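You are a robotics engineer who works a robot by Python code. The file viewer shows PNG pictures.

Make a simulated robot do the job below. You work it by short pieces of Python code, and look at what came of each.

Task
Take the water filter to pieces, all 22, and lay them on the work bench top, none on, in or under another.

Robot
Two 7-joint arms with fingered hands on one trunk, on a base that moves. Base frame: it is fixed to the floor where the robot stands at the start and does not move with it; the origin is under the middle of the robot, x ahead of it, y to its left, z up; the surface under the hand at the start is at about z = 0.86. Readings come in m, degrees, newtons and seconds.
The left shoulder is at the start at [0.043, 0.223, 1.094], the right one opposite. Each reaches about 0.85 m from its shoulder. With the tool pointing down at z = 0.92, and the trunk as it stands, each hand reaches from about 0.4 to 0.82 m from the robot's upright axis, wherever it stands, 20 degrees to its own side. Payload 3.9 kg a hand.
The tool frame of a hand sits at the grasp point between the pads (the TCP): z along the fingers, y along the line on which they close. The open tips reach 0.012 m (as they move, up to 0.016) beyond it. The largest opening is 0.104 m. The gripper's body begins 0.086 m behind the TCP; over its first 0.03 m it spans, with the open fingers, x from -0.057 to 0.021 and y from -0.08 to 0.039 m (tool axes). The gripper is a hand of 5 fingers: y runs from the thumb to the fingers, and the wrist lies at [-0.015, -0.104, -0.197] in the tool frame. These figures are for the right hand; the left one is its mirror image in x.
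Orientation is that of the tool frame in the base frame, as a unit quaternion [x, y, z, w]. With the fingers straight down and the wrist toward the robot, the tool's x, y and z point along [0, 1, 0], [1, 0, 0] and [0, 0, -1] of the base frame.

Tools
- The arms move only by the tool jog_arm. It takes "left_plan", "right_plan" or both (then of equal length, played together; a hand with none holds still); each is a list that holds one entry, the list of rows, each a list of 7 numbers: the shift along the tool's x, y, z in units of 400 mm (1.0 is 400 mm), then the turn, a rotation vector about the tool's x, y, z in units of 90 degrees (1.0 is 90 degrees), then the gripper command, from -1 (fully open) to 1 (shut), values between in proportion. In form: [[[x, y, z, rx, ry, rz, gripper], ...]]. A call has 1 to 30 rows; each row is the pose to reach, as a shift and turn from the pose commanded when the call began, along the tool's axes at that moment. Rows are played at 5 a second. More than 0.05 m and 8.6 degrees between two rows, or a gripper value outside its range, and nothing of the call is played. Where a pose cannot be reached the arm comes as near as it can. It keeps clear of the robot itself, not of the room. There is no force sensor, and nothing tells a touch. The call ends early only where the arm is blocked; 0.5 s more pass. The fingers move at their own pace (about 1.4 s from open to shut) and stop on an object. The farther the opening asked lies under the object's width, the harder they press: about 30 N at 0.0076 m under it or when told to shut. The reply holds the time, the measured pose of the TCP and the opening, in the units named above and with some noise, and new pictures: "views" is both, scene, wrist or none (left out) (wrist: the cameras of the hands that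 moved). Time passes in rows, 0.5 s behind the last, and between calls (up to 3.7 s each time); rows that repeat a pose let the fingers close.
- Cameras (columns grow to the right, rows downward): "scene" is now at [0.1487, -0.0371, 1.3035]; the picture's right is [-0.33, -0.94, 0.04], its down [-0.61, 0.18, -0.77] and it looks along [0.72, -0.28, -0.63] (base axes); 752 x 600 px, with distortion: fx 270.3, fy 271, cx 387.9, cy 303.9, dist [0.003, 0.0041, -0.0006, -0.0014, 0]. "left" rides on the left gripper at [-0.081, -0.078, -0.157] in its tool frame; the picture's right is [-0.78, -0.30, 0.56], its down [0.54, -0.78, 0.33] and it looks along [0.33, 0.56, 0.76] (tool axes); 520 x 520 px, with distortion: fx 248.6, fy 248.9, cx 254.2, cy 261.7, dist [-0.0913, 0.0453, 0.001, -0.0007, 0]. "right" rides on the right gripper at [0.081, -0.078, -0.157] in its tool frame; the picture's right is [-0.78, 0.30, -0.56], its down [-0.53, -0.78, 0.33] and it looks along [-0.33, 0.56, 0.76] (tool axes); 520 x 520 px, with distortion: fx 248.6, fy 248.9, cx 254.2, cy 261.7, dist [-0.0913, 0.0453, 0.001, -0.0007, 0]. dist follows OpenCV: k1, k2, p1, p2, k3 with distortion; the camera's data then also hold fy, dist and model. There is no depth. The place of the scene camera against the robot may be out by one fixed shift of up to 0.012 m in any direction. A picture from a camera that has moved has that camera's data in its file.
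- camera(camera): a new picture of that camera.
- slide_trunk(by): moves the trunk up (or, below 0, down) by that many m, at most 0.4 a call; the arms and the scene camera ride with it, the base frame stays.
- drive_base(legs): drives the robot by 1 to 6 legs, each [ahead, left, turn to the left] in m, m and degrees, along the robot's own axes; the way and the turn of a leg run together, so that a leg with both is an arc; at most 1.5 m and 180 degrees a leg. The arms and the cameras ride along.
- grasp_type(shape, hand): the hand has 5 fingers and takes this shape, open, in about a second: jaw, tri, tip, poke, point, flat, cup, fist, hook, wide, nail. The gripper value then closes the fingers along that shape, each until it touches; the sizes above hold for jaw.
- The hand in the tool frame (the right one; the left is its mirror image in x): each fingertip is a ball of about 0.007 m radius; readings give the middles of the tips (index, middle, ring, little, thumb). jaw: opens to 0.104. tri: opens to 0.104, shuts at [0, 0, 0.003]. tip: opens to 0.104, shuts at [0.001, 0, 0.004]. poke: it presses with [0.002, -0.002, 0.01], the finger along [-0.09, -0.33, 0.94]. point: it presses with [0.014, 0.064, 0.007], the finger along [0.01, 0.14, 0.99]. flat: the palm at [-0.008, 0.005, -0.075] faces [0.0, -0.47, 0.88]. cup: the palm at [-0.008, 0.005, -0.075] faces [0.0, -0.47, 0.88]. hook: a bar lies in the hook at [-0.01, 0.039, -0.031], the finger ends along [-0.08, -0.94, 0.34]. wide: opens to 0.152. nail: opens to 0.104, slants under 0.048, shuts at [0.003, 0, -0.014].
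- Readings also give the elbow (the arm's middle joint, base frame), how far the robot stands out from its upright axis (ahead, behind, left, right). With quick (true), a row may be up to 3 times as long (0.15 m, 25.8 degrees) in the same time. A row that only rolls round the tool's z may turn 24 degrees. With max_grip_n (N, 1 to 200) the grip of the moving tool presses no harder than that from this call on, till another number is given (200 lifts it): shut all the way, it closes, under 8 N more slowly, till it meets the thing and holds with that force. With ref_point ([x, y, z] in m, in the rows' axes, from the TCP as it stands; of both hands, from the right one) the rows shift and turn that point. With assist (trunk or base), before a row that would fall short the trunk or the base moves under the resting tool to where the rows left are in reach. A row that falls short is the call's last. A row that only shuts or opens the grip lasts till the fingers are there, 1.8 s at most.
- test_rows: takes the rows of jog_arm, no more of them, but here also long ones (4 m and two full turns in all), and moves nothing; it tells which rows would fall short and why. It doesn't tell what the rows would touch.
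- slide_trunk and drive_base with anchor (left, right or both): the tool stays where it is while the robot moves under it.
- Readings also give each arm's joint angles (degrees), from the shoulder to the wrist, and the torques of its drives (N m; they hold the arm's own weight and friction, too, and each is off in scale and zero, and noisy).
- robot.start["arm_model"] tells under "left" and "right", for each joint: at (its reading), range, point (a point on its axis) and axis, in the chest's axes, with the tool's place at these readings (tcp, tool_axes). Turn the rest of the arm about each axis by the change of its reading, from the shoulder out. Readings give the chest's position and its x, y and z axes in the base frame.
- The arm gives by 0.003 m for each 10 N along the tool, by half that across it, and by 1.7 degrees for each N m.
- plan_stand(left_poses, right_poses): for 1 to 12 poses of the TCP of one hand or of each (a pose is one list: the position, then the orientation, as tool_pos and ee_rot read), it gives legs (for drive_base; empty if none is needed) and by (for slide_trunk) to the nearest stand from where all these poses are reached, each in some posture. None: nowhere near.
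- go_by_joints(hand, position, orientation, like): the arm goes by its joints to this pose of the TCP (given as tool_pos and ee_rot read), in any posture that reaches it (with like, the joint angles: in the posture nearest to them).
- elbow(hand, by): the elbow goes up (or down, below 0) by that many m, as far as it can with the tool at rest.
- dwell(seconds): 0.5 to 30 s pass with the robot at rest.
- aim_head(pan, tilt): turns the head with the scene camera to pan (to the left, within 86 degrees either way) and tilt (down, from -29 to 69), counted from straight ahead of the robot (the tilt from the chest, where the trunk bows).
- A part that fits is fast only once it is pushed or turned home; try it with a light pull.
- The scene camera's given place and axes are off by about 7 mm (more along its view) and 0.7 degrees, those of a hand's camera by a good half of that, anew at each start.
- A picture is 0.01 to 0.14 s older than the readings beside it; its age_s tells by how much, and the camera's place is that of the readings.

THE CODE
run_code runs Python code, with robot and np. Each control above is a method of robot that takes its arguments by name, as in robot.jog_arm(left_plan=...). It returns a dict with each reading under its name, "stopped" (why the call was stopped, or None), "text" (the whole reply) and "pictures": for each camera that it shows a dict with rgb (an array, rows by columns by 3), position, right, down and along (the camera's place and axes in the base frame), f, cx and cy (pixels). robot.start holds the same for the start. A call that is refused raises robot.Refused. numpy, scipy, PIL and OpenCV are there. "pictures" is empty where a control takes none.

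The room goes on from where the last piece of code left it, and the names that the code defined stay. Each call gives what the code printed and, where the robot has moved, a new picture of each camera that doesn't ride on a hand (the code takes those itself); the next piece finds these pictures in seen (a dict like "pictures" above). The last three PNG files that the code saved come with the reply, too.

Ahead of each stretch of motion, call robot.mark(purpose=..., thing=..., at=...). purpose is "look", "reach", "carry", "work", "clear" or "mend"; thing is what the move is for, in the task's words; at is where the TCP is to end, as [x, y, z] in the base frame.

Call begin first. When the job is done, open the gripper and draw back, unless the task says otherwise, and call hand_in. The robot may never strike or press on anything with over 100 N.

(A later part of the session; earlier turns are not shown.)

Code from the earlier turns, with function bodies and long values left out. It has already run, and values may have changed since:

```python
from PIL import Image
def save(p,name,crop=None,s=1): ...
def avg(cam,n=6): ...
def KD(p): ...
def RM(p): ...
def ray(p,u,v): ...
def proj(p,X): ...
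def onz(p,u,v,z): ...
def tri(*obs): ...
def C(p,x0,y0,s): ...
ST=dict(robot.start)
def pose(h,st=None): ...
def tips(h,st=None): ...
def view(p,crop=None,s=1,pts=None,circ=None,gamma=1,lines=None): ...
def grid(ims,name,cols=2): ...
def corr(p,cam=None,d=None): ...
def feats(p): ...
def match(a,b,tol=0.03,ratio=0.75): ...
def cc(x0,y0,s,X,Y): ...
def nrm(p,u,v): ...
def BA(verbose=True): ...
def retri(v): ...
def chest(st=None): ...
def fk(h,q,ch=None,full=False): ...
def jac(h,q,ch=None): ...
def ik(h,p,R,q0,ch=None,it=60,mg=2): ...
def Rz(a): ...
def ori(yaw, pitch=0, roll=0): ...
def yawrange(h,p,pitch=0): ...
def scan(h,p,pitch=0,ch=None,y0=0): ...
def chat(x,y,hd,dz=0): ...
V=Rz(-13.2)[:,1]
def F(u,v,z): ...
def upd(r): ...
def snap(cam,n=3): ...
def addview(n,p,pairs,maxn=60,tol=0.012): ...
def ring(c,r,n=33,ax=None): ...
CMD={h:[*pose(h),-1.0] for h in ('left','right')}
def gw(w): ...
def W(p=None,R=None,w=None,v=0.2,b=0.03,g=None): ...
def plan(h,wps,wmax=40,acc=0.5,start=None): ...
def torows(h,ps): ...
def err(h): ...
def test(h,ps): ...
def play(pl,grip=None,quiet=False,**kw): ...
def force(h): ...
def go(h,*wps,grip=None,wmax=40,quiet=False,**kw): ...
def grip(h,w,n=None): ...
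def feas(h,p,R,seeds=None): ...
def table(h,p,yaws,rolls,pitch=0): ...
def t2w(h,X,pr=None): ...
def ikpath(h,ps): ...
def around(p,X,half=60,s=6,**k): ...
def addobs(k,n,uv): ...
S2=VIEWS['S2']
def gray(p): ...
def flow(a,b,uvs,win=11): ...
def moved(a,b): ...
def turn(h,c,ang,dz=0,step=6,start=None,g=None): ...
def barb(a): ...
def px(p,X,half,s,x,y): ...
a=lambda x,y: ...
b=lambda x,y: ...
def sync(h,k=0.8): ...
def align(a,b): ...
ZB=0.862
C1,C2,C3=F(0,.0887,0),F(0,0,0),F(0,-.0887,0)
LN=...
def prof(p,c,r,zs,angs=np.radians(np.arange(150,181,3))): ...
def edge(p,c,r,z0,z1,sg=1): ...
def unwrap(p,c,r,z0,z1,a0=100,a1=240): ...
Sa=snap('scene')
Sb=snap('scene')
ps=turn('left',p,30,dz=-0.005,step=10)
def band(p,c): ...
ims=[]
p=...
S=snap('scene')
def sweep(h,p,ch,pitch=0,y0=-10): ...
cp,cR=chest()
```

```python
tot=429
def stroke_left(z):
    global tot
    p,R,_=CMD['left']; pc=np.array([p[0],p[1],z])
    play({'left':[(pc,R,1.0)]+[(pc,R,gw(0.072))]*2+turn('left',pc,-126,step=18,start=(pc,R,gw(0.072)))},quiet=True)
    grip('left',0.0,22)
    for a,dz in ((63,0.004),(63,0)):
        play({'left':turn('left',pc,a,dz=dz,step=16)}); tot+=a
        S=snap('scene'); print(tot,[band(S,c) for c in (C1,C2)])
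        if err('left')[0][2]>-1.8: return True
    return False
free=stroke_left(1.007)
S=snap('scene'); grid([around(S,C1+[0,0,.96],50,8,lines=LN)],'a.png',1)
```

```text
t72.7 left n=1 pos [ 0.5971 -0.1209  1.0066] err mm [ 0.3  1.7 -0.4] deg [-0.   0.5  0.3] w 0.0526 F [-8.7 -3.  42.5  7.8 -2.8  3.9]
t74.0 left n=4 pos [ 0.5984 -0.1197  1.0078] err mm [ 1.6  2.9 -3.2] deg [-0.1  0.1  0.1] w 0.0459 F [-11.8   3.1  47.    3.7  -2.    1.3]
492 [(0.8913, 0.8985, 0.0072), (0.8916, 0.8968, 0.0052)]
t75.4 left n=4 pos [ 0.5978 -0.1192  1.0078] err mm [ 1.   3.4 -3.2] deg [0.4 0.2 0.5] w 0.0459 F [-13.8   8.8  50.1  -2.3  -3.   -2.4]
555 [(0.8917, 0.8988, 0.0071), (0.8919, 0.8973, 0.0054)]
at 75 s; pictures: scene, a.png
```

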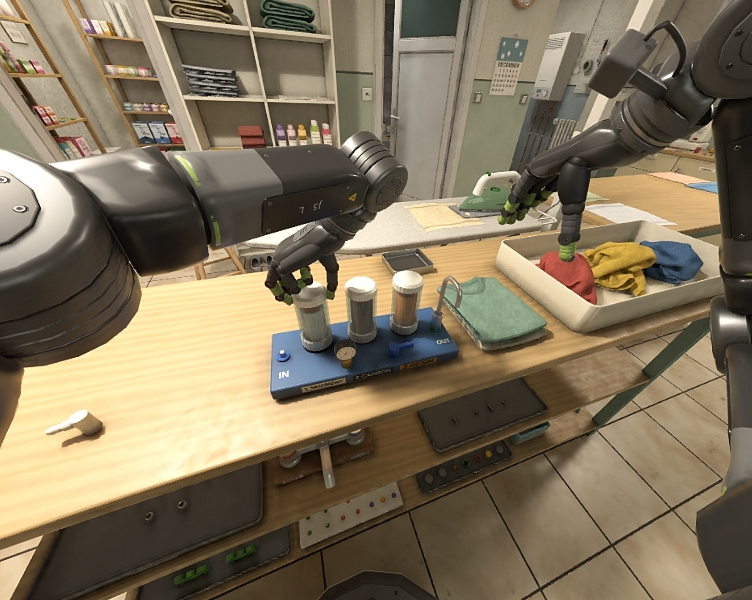

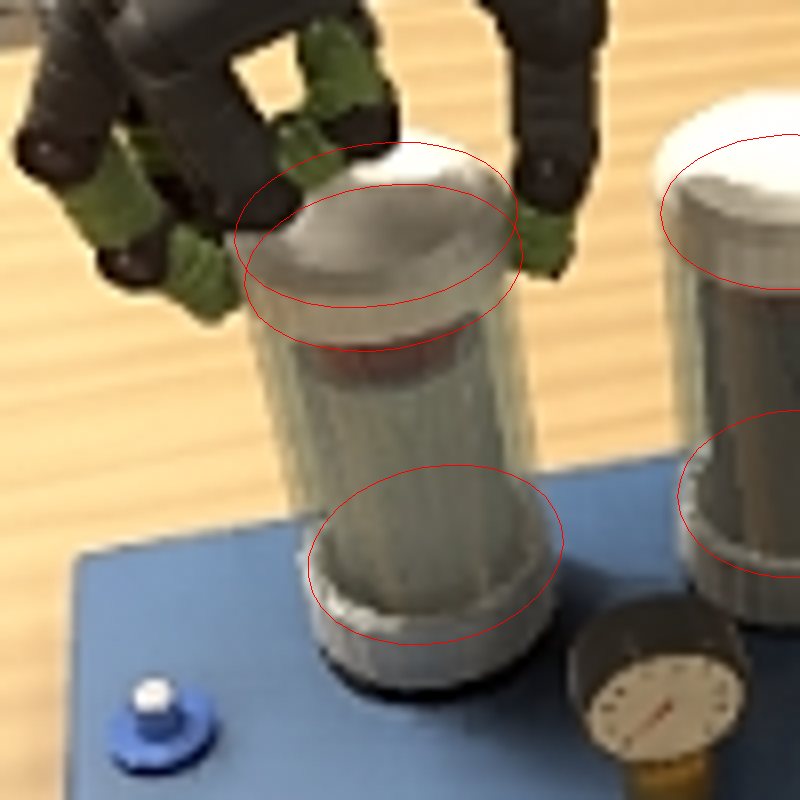

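```python
for k in range(2):
    free=stroke_left(1.008)
    if free: break
S=snap('scene'); grid([around(S,C1+[0,0,.96],50,8,lines=LN)],'a.png',1)
```

```text
t80.3 left n=1 pos [ 0.5974 -0.1213  1.0078] err mm [ 0.6  1.3 -0.2] deg [-0.1  0.1 -0. ] w 0.0504 F [-8.7 -4.1 41.7  7.7 -2.8  3.8]
t81.6 left n=4 pos [ 0.5989 -0.1192  1.0082] err mm [ 2.1  3.4 -3.8] deg [-0.2  0.1  0.1] w 0.0461 F [-9.8 -0.2 49.9  4.7 -2.   1.7]
618 [(0.8912, 0.8992, 0.008), (0.8916, 0.8966, 0.005)]
t82.9 left n=4 pos [ 0.598  -0.1203  1.0097] err mm [ 1.2  2.3 -2.3] deg [0.2 0.2 0.2] w 0.0451 F [-13.5   5.3  53.6  -1.5  -2.6  -1.9]
681 [(0.891, 0.8993, 0.0083), (0.8916, 0.8965, 0.0049)]
t87.8 left n=1 pos [ 0.5964 -0.1215  1.0076] err mm [-0.4  1.1 -0.4] deg [0.  0.3 0.2] w 0.0515 F [-10.3  -2.2  41.8   7.4  -3.2   4. ]
t89.1 left n=4 pos [ 0.5977 -0.1202  1.0071] err mm [ 0.9  2.4 -4.9] deg [-0.   0.5  0.3] w 0.0454 F [-14.5   4.8  51.4   3.8  -3.3   1.3]
744 [(0.8906, 0.899, 0.0084), (0.8911, 0.8965, 0.0054)]
t90.5 left n=4 pos [ 0.599  -0.1195  1.0093] err mm [ 2.2  3.1 -2.7] deg [-0.1  0.2  0.5] w 0.0451 F [-14.4   6.1  57.1  -1.9  -3.   -2.3]
807 [(0.8894, 0.8984, 0.009), (0.8903, 0.8956, 0.0053)]
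at 90 s; pictures: scene, a.png
```

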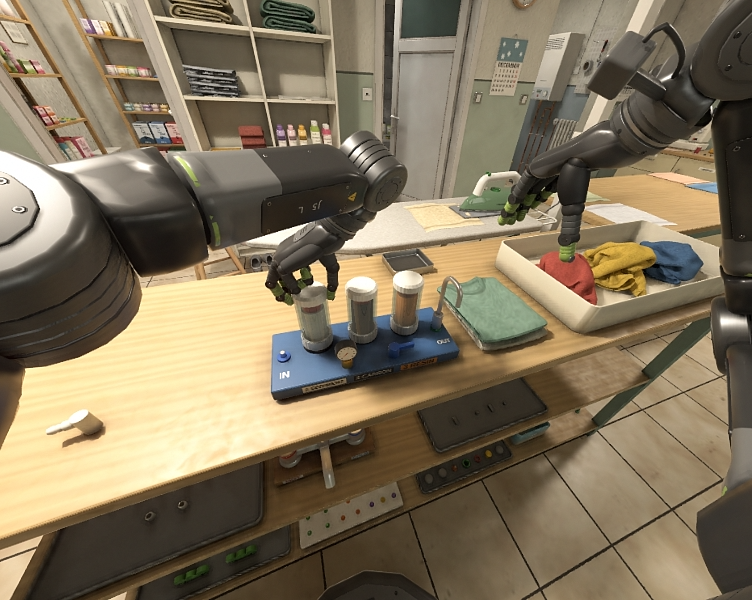

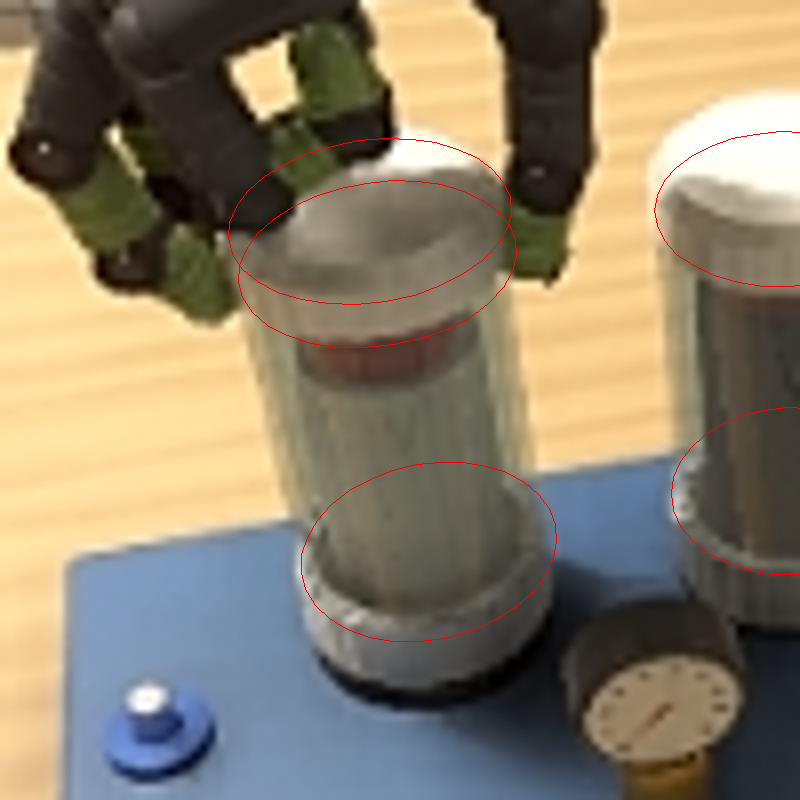

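```python
for k in range(3):
    free=stroke_left(1.012+0.0007*k)
    if free: break
S=snap('scene'); grid([around(S,C1+[0,0,.96],50,8,lines=LN)],'a.png',1)
```

```text
t95.4 left n=1 pos [ 0.5975 -0.1209  1.0111] err mm [ 0.7  1.7 -0.9] deg [0.  0.4 0.2] w 0.0503 F [-9.9 -3.6 41.   7.3 -3.   4. ]
t96.7 left n=4 pos [ 0.5974 -0.1204  1.0125] err mm [ 0.6  2.2 -3.5] deg [-0.2  0.5  0.2] w 0.0464 F [-10.7  -1.3  53.    5.   -2.4   1.9]
870 [(0.8897, 0.8995, 0.0098), (0.8909, 0.896, 0.0051)]
t98.0 left n=4 pos [ 0.5972 -0.1197  1.0138] err mm [ 0.4  2.9 -2.2] deg [0.  0.1 0.3] w 0.0458 F [-12.8   3.   53.2  -1.4  -2.7  -1.9]
933 [(0.8899, 0.8993, 0.0094), (0.8909, 0.896, 0.0051)]
t102.7 left n=1 pos [ 0.5981 -0.1221  1.0122] err mm [ 1.3  0.5 -0.5] deg [-0.1 -0.   0.3] w 0.0514 F [-8.9 -4.2 41.6  7.6 -3.   4.1]
t104.1 left n=4 pos [ 0.5968 -0.1198  1.0142] err mm [ 0.   2.8 -2.5] deg [-0.1  0.1  0.2] w 0.0451 F [-10.    0.9  49.5   3.8  -2.5   1.3]
996 [(0.8897, 0.8999, 0.0102), (0.891, 0.8963, 0.0053)]
t105.4 left n=4 pos [ 0.5971 -0.1199  1.0138] err mm [ 0.3  2.7 -2.9] deg [0.2 0.2 0. ] w 0.0445 F [-13.8   7.2  53.7  -2.9  -3.5  -2.7]
1059 [(0.8905, 0.9005, 0.01), (0.8912, 0.8963, 0.0051)]
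t110.5 left n=1 pos [ 0.5962 -0.1208  1.014 ] err mm [-0.6  1.8  0.6] deg [-0.   0.5  0.1] w 0.0475 F [-6.5 -7.9 43.9  8.7 -2.3  3.8]
t112.4 left n=4 pos [ 0.5975 -0.121   1.0165] err mm [ 0.7  1.6 -0.9] deg [0.2 0.1 0.1] w 0.0472 F [-7.  -1.4 41.1  3.8 -1.7  1.4]
1122 [(0.8903, 0.9017, 0.0114), (0.8909, 0.8962, 0.0053)]
at 112 s; pictures: scene, a.png
```

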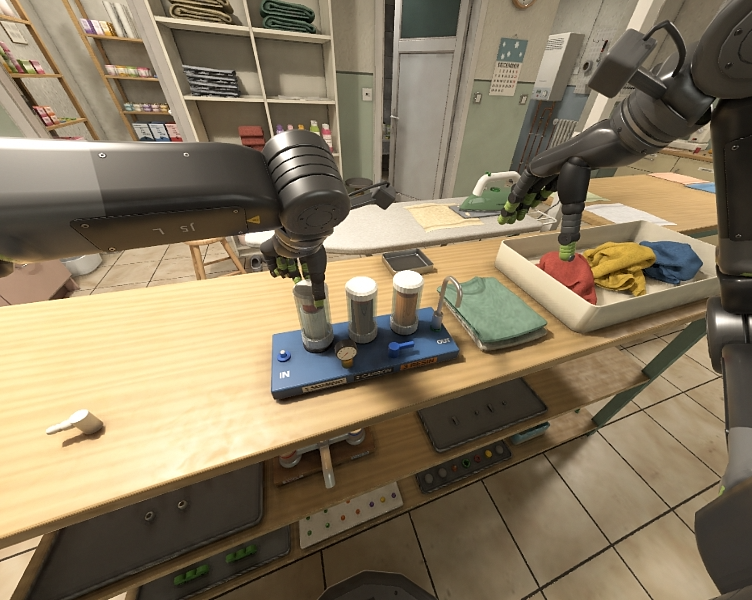

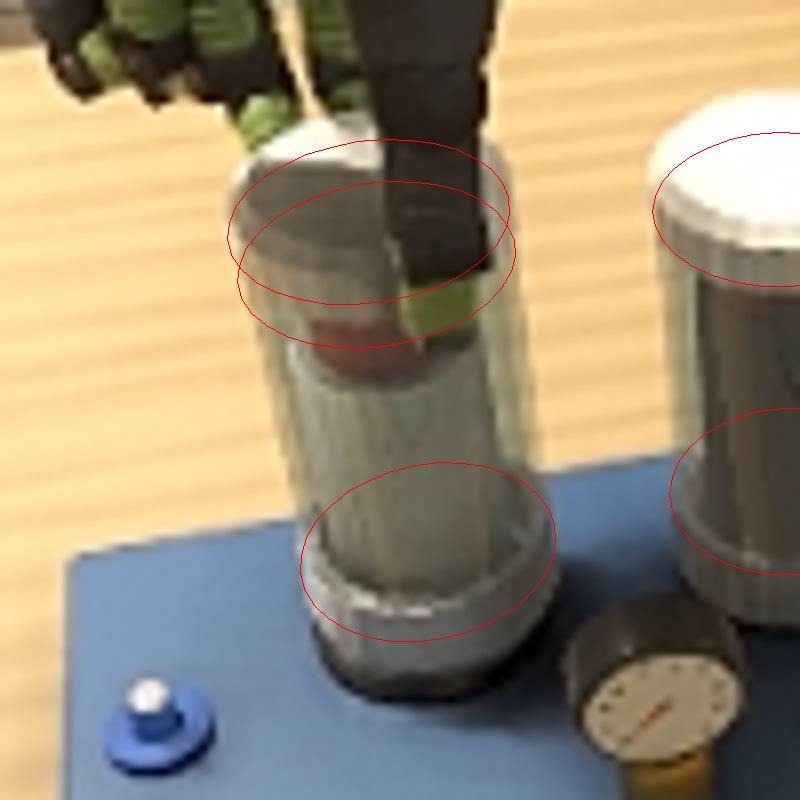

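```python
H1=F(.13,.37,0)
robot.mark(purpose='carry',thing='first housing of the water filter',at=list(H1+[0,0,0.975]))
p,R,g=CMD['left']
ps=plan('left',[W(p+[0,0,0.02],v=0.04,b=0.005),W(p+[0,0,0.122],v=0.08)]); print(ikpath('left',ps))
play({'left':ps},grip=15); print(ST['left_fingertips'])
S,L,R_=snap('scene'),snap('left'),snap('right')
grid([around(S,C1+[0,0,1.0],70,6),around(L,C1+[0,0,1.],100,4.2,gamma=1.5),around(S,C1+[0,0,.94],42,10),around(R_,C2+[0,0,.95],70,6)],'a.png')
```

```text
(np.float64(0.0002), array([129.,   4., -90.,  73., -97.,  97., -99.]))
t115.3 left n=10 pos [ 0.5985 -0.1211  1.1374] err mm [ 1.7  1.5 -2. ] deg [0.2 0.1 0.1] w 0.0482 F [-10.4  -2.5  43.    3.9  -1.4   2.1]
[[-0.0094, 0.0314, 0.0041], [0.0089, 0.0306, 0.004], [0.0262, -0.0048, -0.0645], [0.0371, -0.0052, -0.0715], [0.0015, -0.035, 0.0031]]
at 115 s; pictures: scene, a.png
```

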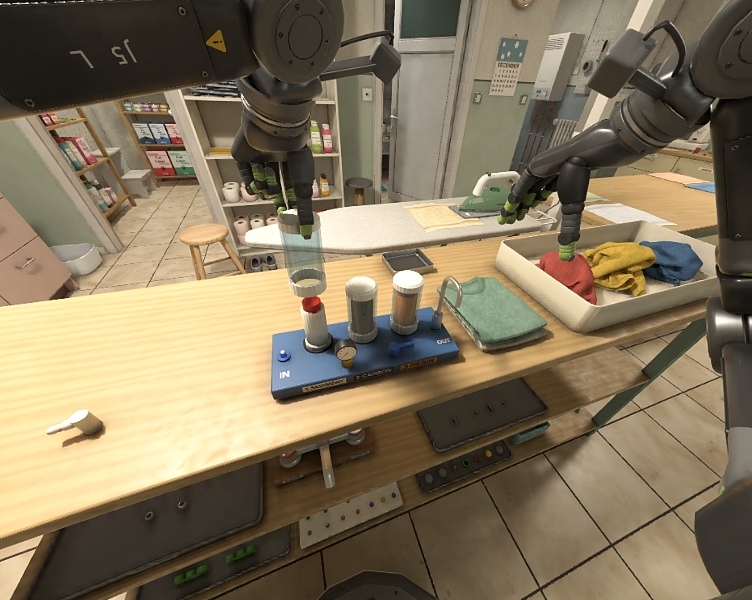

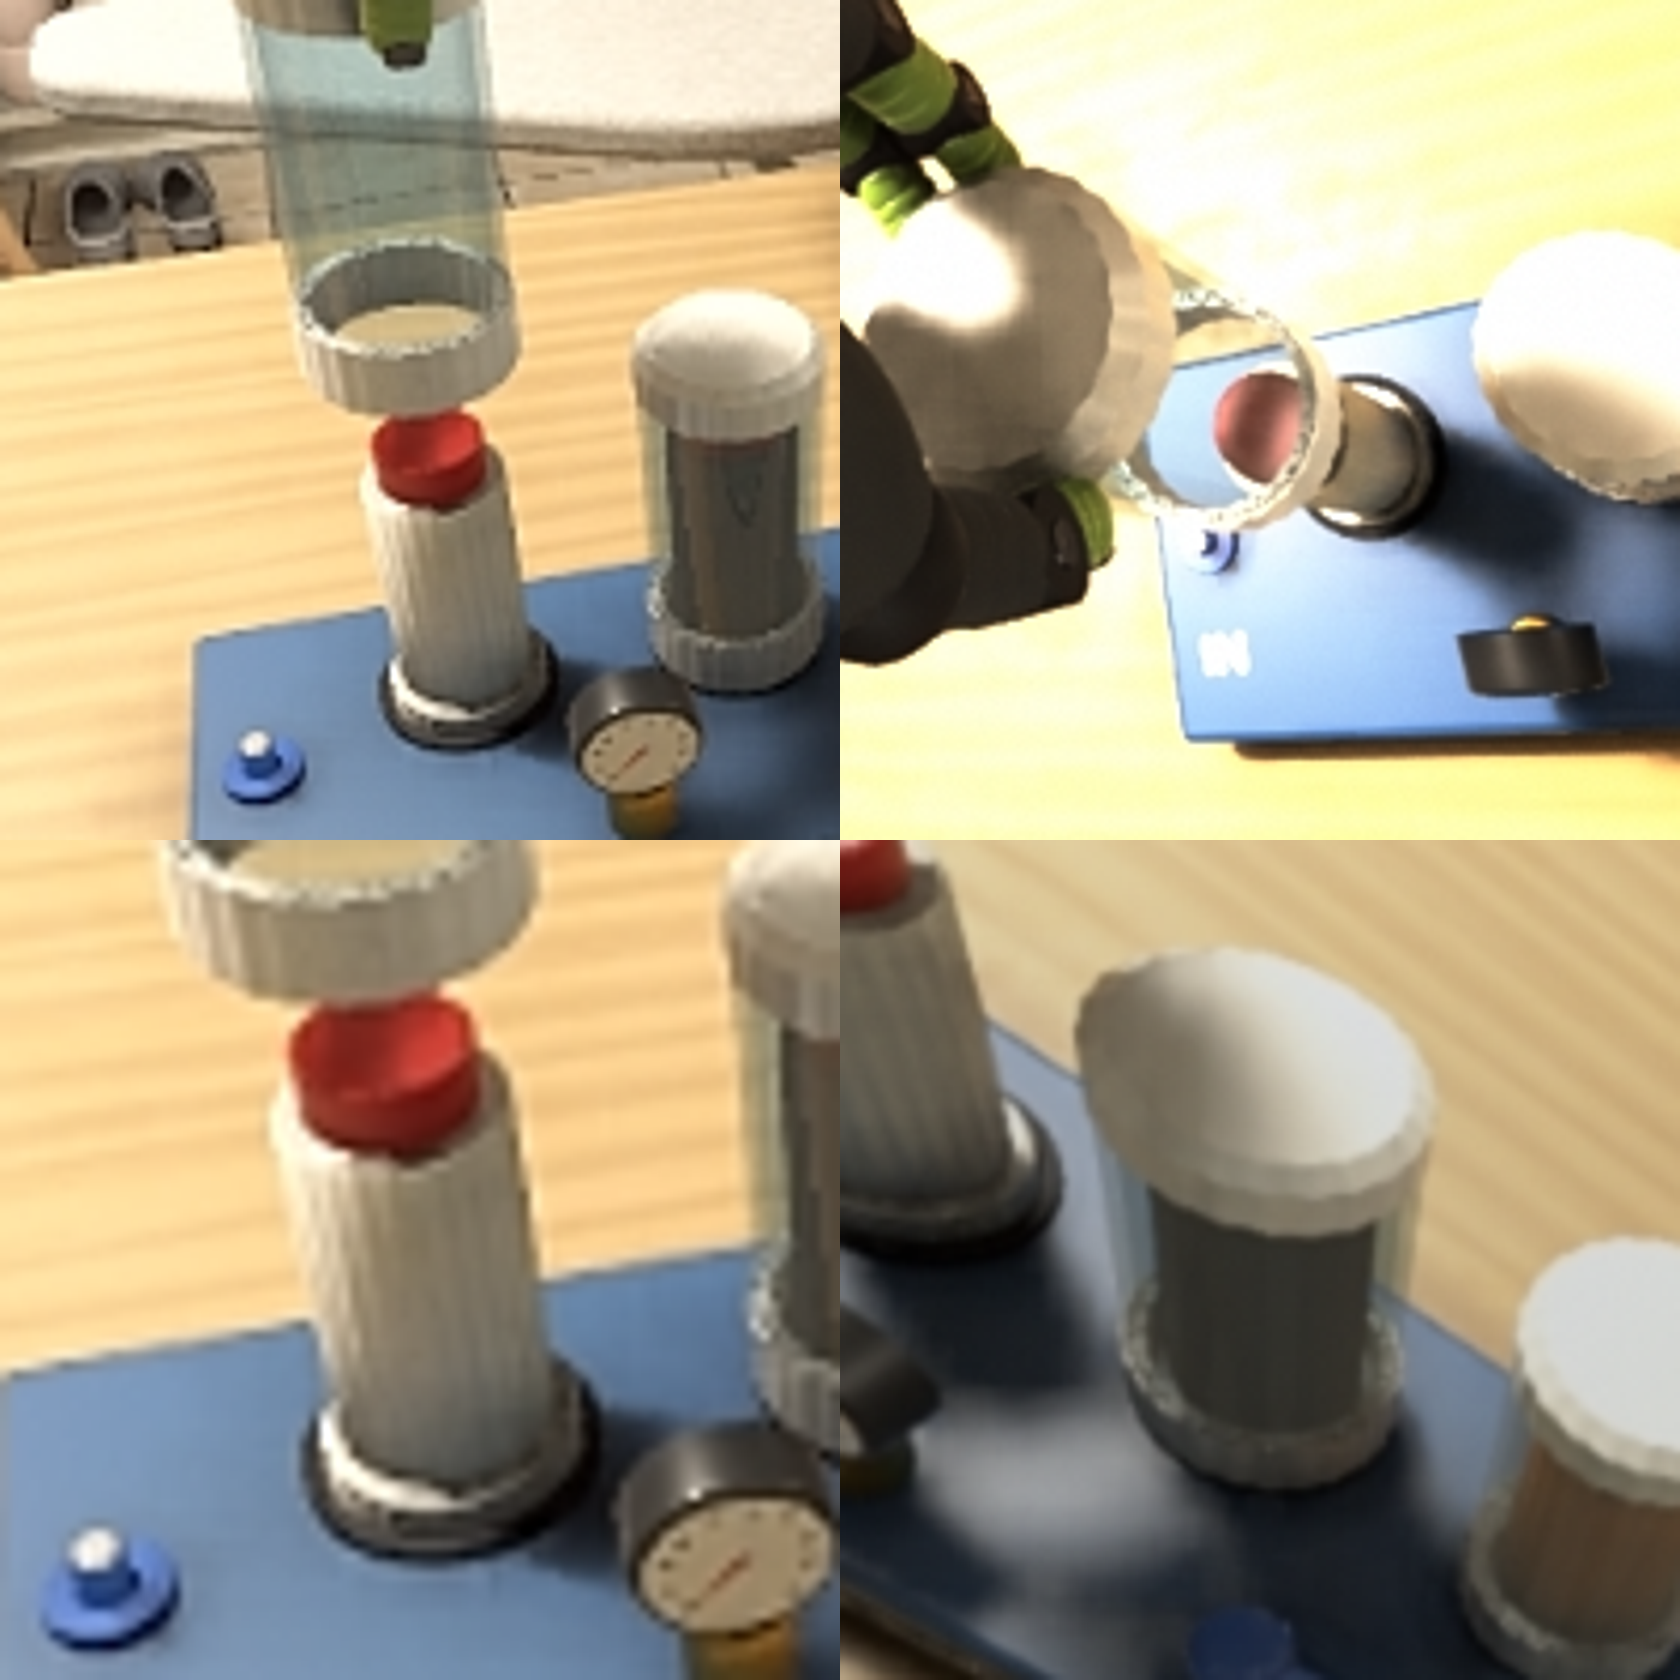

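```python
a=lambda x,y:px(S,C1+[0,0,1.0],70,6,x,y); b=lambda x,y:px(L,C1+[0,0,1.],100,4.2,x-840,y)
col,e=tri(a(408,298),b(1212,402)); print('collar top',col,e)
rc,e=tri(a(428,441),b(1266,428)); print('red top',rc,e)
st,e=tri(a(257,743),b(1213,548)); print('stub',st,e)
p,R=pose('left'); print(R.T@(col-p))
ps=plan('left',[W(p+[0.03,0.09,0.0],ori(10),b=0.05),W(H1+[0,0,1.06],ori(15),b=0.05),W(H1+[0,0,0.985],v=0.08)])
print(ikpath('left',ps),test('left',ps))
play({'left':ps})
S,L=snap('scene'),snap('left')
p,R=pose('left'); LN=[ring(p+R@(R.T@np.zeros(3))+[0,0,-.111],.03),ring(p+[0,0,-.092],.03),ring([p[0],p[1],ZB],.03)]
grid([around(S,p-[0,0,.06],50,8,lines=LN),around(L,p-[0,0,.06],100,4,gamma=2,lines=LN),around(S,C1+[0,0,.94],42,9.5)],'a.png')
```

```text
collar top [ 0.5959 -0.1225  1.0424] [0.0009, 0.0009]
red top [ 0.5952 -0.12    0.9943] [0.0, 0.0]
stub [ 0.584  -0.0556  0.9065] [0.0039, 0.0039]
[-0.0016 -0.0025  0.095 ]
(np.float64(0.0001), array([ 112.,   31., -101.,   71., -110.,   76., -113.])) every row is in reach
left fingertips at the last pose, as now bent (base frame): [[0.818, 0.124, 0.98], [0.813, 0.141, 0.98], [0.775, 0.149, 1.049], [0.772, 0.159, 1.055], [0.752, 0.117, 0.981]]
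t119.1 left n=14 pos [0.7866 0.1241 0.9845] err mm [ 0.   1.1 -0.5] deg [0.1 0.2 0.1] w 0.0482 F [-5.6 -1.6 45.7  3.6  1.8  1.4]
at 119 s; pictures: scene, a.png
```

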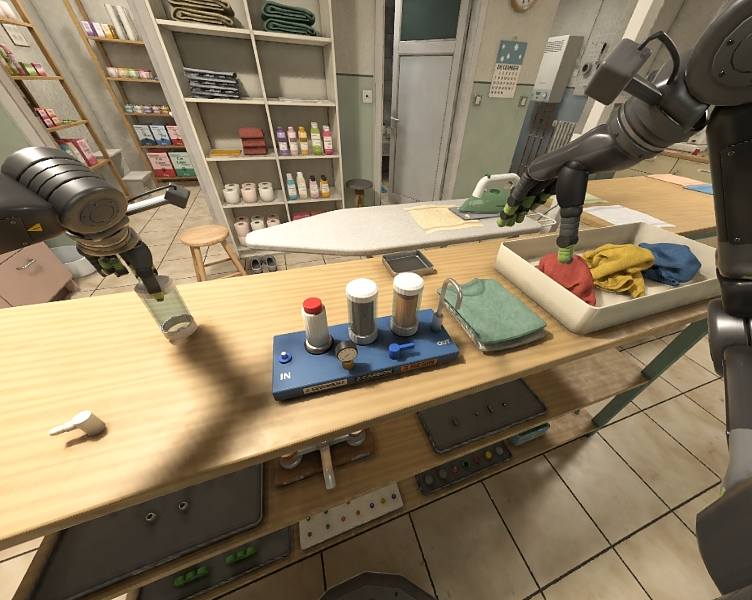

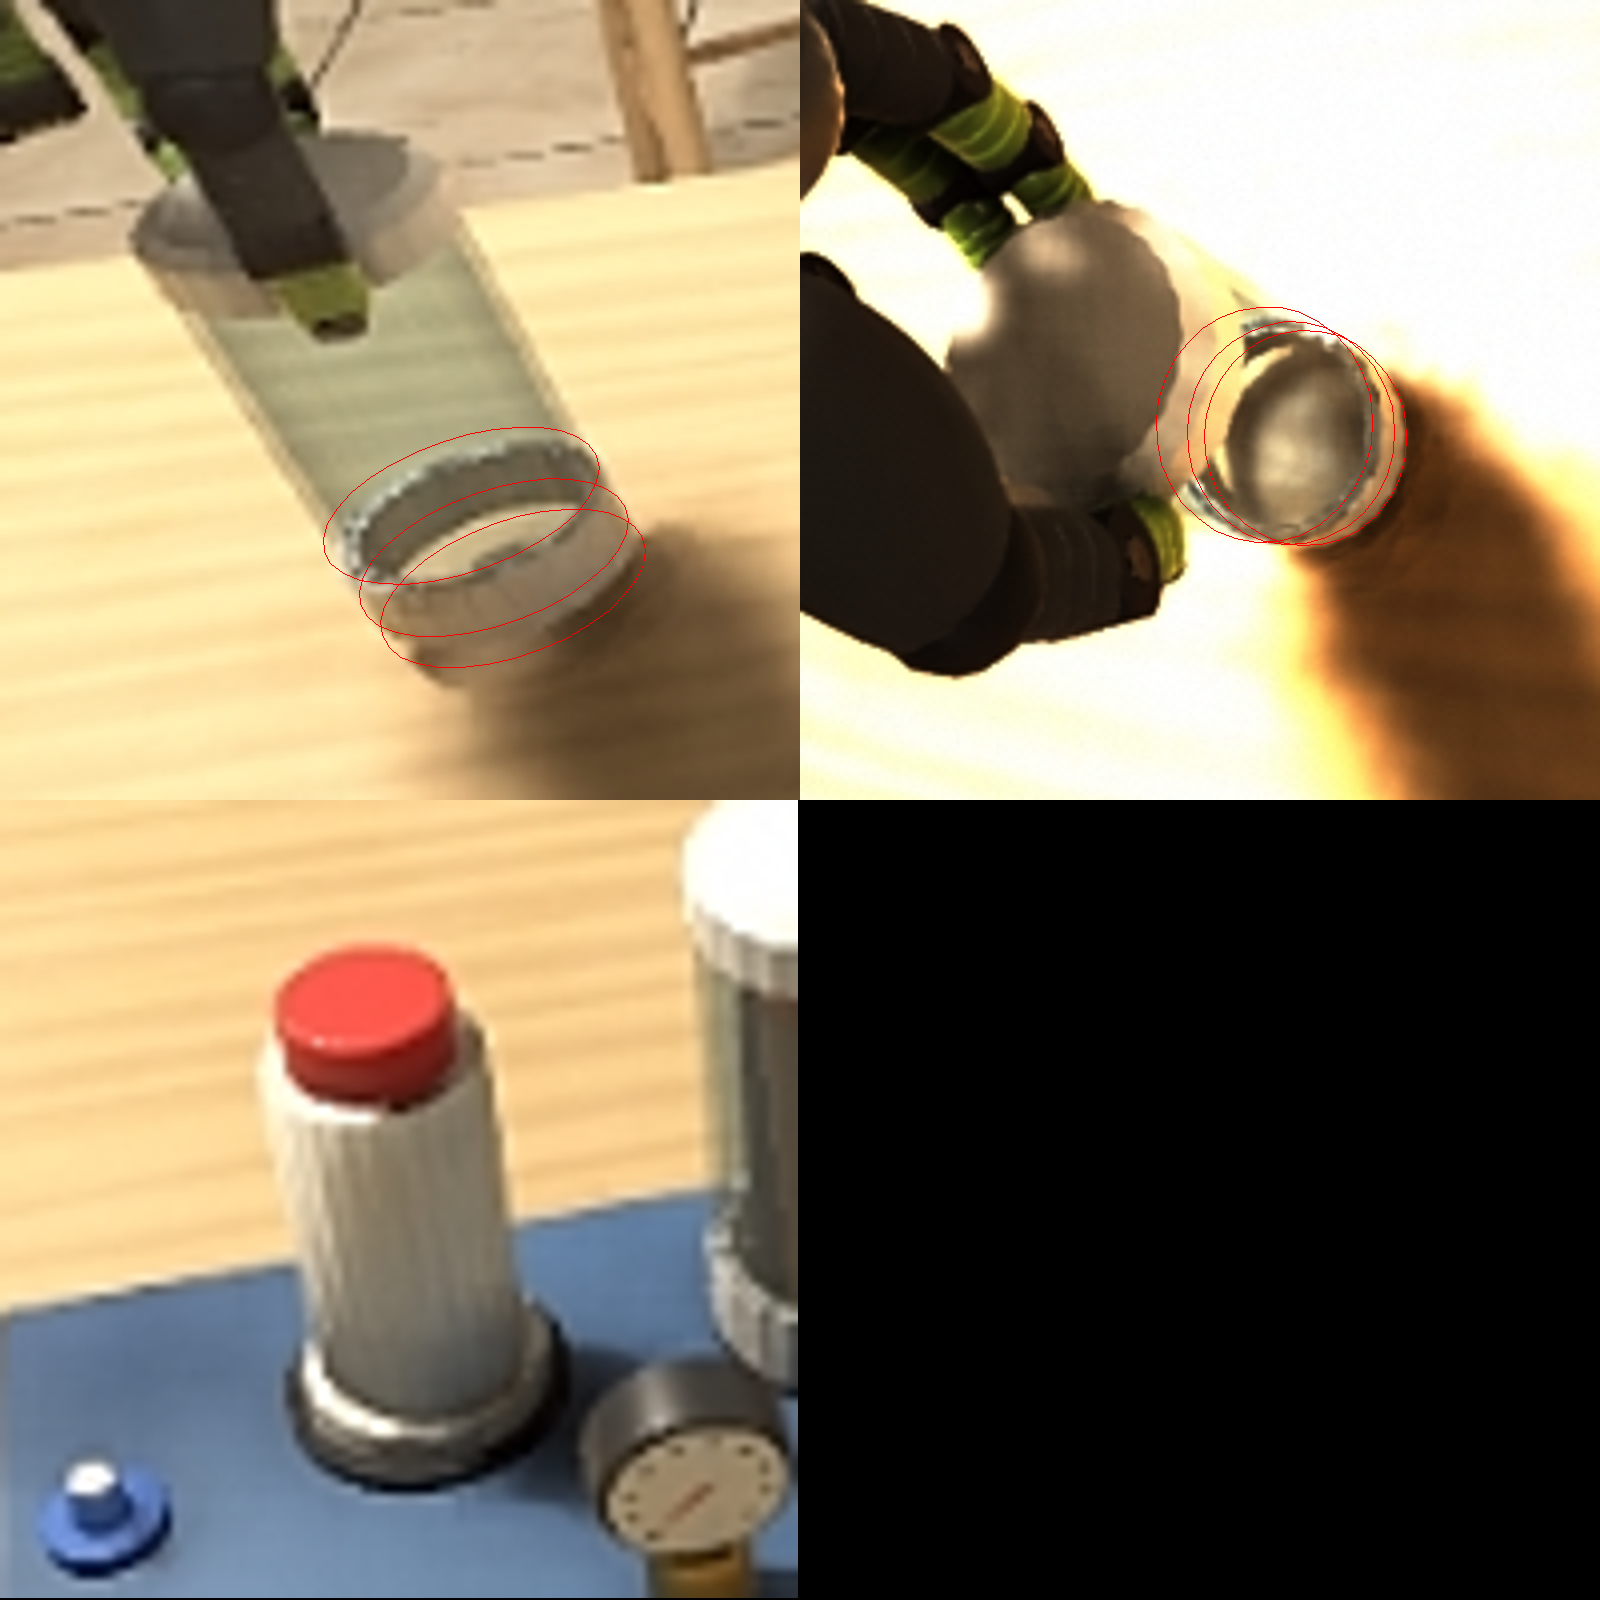

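```python
def lower(h,dz,v=0.02,**k):
    p=CMD[h][0]; return go(h,W(p-[0,0,dz],v=v),**k)
lower('left',0.0105)
robot.mark(purpose='clear',thing='first housing of the water filter',at=list(H1+[0,0,1.03]))
def release(h,w,n=2):
    p,R,_=CMD[h]; return [(p,R,gw(w))]*n
play({'left':release('left',0.076,1)})
sync('left',0.6)
RC1=np.array([0.5958,-0.1200,0.9945])
robot.mark(purpose='reach',thing='red cap of the first cartridge',at=list(RC1))
p=CMD['left'][0]
go('left',W(p+[0,0,0.075],v=0.12,b=0.035),W(RC1+[0,0,0.075],ori(-25),w=0.055,b=0.04),W(RC1+[0,0,0.028],w=0.052,v=0.08))
S,L=snap('scene'),snap('left')
LN=[ring(RC1,.016),ring(RC1-[0,0,.012],.016),ring(RC1-[0,0,.012],.021)]
grid([around(S,RC1,40,10,lines=LN),around(L,RC1,80,5,gamma=1.5,lines=LN)],'a.png')
```

```text
t120.0 left n=3 pos [0.7867 0.1255 0.9748] err mm [0.1 2.5 0.3] deg [ 0.2  0.  -0. ] w 0.0482 F [-10.    0.6  42.6   3.    0.4   1. ]
t121.7 left n=1 pos [0.7867 0.1255 0.9751] err mm [0.1 2.5 0.6] deg [0.2 0.  0.1] w 0.0767 F [-6.5 -1.2 42.3  3.3  1.2  1.2]
t125.6 left n=14 pos [ 0.5956 -0.1201  1.021 ] err mm [-0.2 -0.1 -1.5] deg [-0.1  0.4  0.3] w 0.0521 F [-8.6 -1.9 39.   5.3 -2.1  2.6]
at 126 s; pictures: scene, a.png
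```

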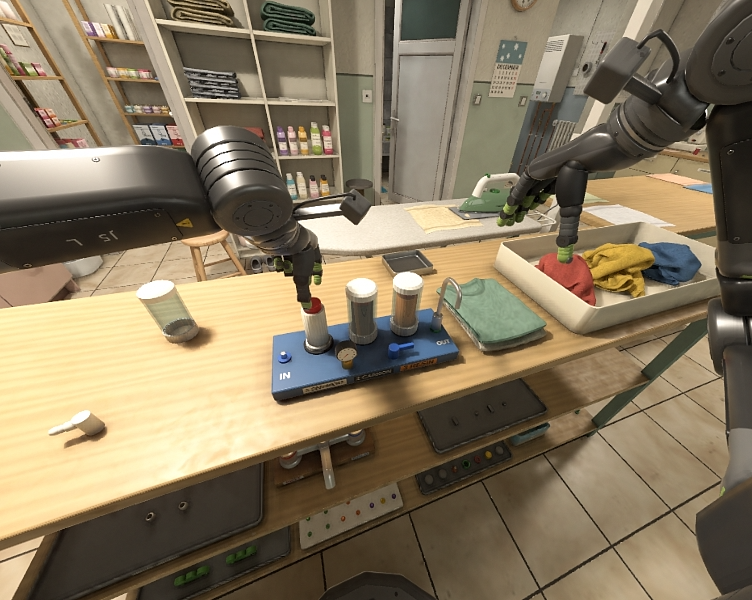

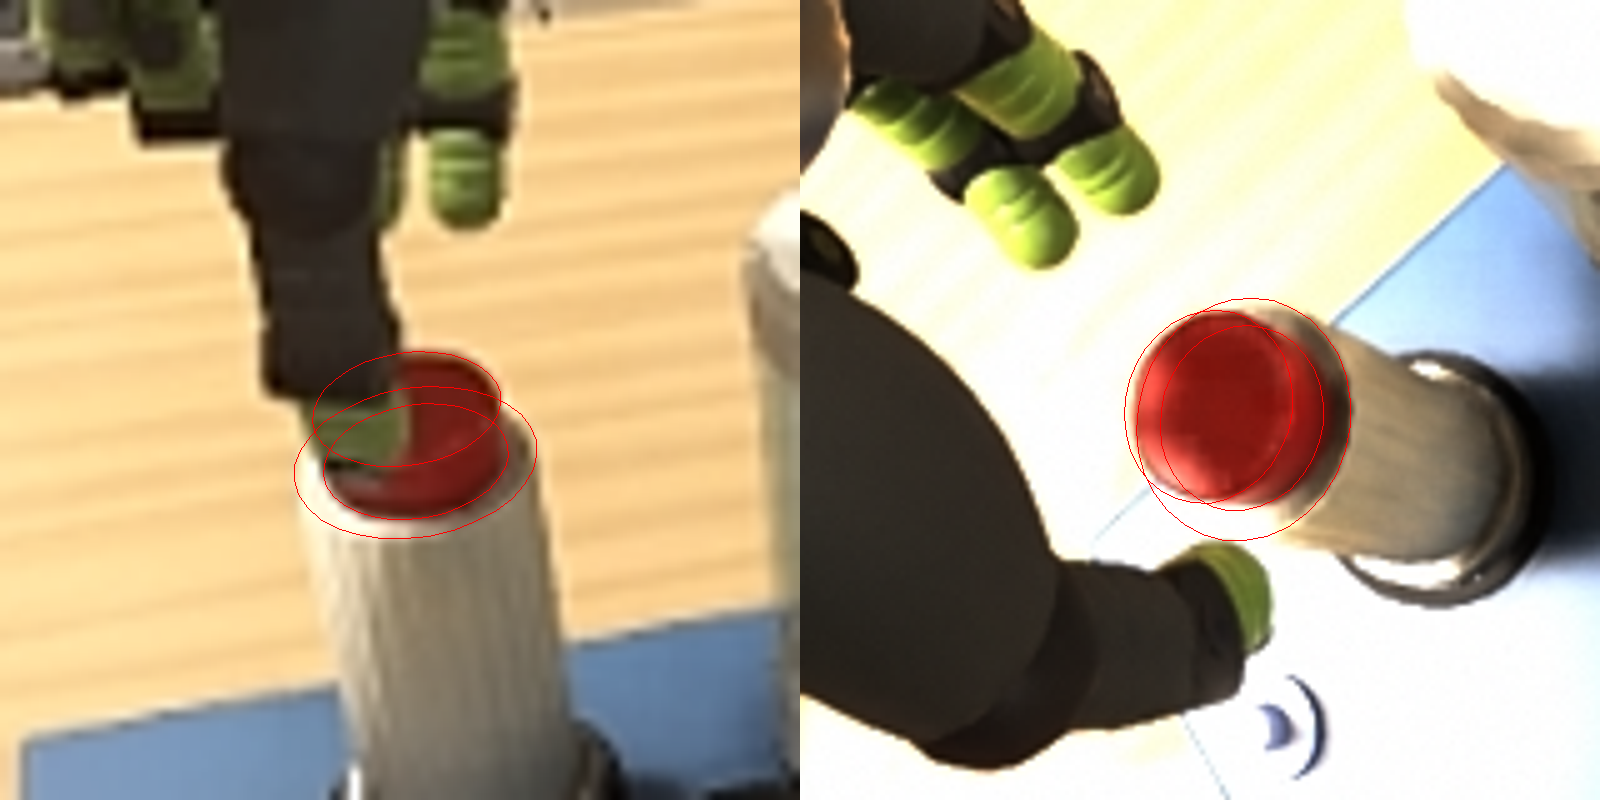

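```python
sync('left',0.7)
go('left',W(RC1+[0,-0.0003,-0.0003],w=0.048,v=0.06))
grip('left',0.0,20); print(ST['left_fingertips'])
Sa=snap('scene')
robot.mark(purpose='work',thing='red cap of the first cartridge',at=list(RC1+[0,0,0.008]))
lower('left',-0.008); print(ST['left_fingertips'])
S,L=snap('scene'),snap('left'); moved(Sa,S)
grid([around(S,RC1-[0,0,.04],45,9,lines=LN),around(L,RC1,80,5,gamma=1.5,lines=LN)],'a.png')
```

```text
t126.6 left n=3 pos [ 0.5972 -0.1194  0.9944] err mm [1.4 0.9 0.2] deg [-0.   0.1  0.2] w 0.0476 F [-7.8 -2.4 40.   5.7 -1.8  2.5]
t128.3 left n=1 pos [ 0.5971 -0.1195  0.9944] err mm [1.3 0.8 0.2] deg [-0.1 -0.   0. ] w 0.023 F [-9.  -1.2 41.8  5.7 -2.   2.5]
[[-0.0086, 0.017, 0.0047], [0.0085, 0.0186, 0.0031], [0.0249, -0.0069, -0.0594], [0.0362, -0.0083, -0.0652], [-0.0009, -0.0214, 0.003]]
t129.4 left n=3 pos [ 0.5972 -0.1197  1.0033] err mm [1.4 0.6 1.1] deg [-0.1 -0.   0. ] w 0.0225 F [-7.5 -2.4 41.7  6.  -1.7  2.7]
[[-0.0086, 0.017, 0.0047], [0.0085, 0.0186, 0.0031], [0.0242, -0.0069, -0.066], [0.0371, -0.0058, -0.07], [-0.0009, -0.0214, 0.003]]
cap1 [-0.98 -3.73] cap3 [-0.01  0.  ] gauge [ 0.01 -0.02] FL [0.01 0.01] label1 [ 0.8  -0.13] OUT [0. 0.] inlet [ 1.23 -0.04] tray [-0.01  0.  ] basket [0.02 0.02]
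at 129 s; pictures: scene, a.png
```

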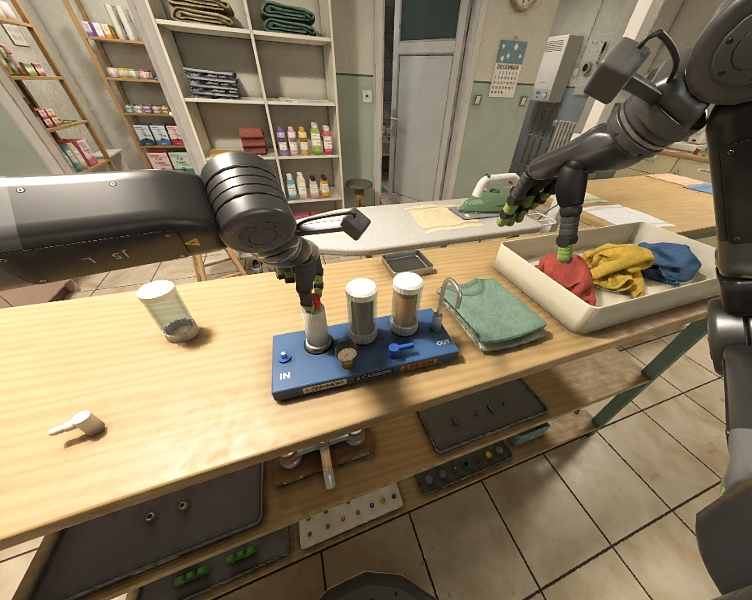

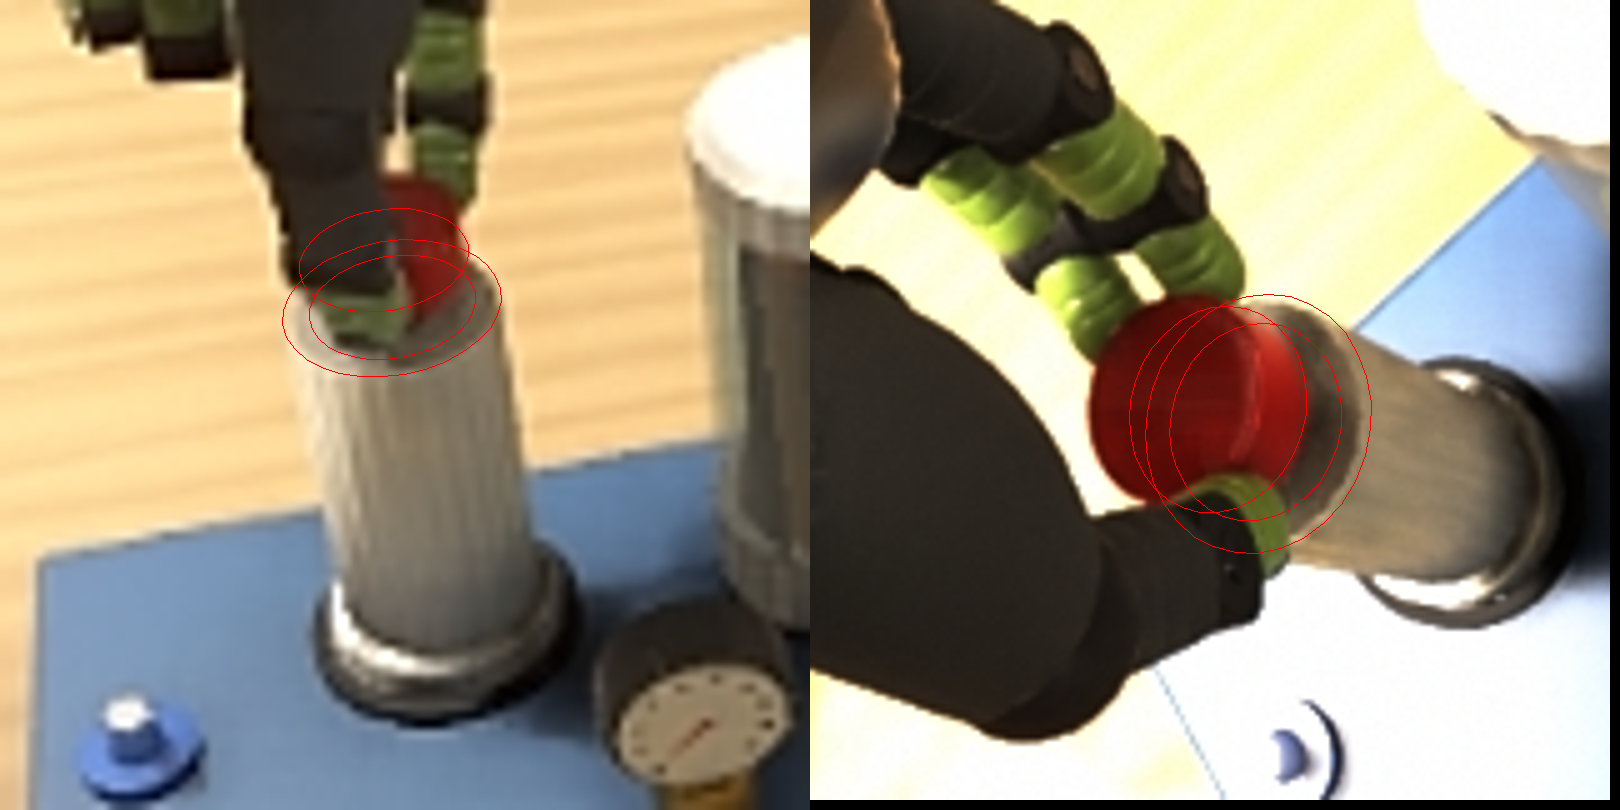

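```python
T=F(.02,.45,0)
robot.mark(purpose='carry',thing='red cap of the first cartridge',at=list(T+[0,0,0.875]))
p=CMD['left'][0]
go('left',W(p+[0,0,0.04],v=0.08,b=0.015),W(p+0.10*V+[0,0,0.04],ori(-10),v=0.15),grip=8)
S,L=snap('scene'),snap('left'); p,R=pose('left')
grid([around(S,p,35,11.4),around(L,p,70,5.7,gamma=1.2),around(S,RC1-[0,0,.04],40,10),around(L,RC1,70,5.7,gamma=1.5)],'a.png')
```

```text
t131.9 left n=7 pos [ 0.6197 -0.023   1.0433] err mm [ 1.1 -0.1  1.1] deg [ 0.3 -0.2 -0.1] w 0.0243 F [-9.  -3.2 40.5  5.5 -0.8  2.6]
at 132 s; pictures: scene, a.png
```

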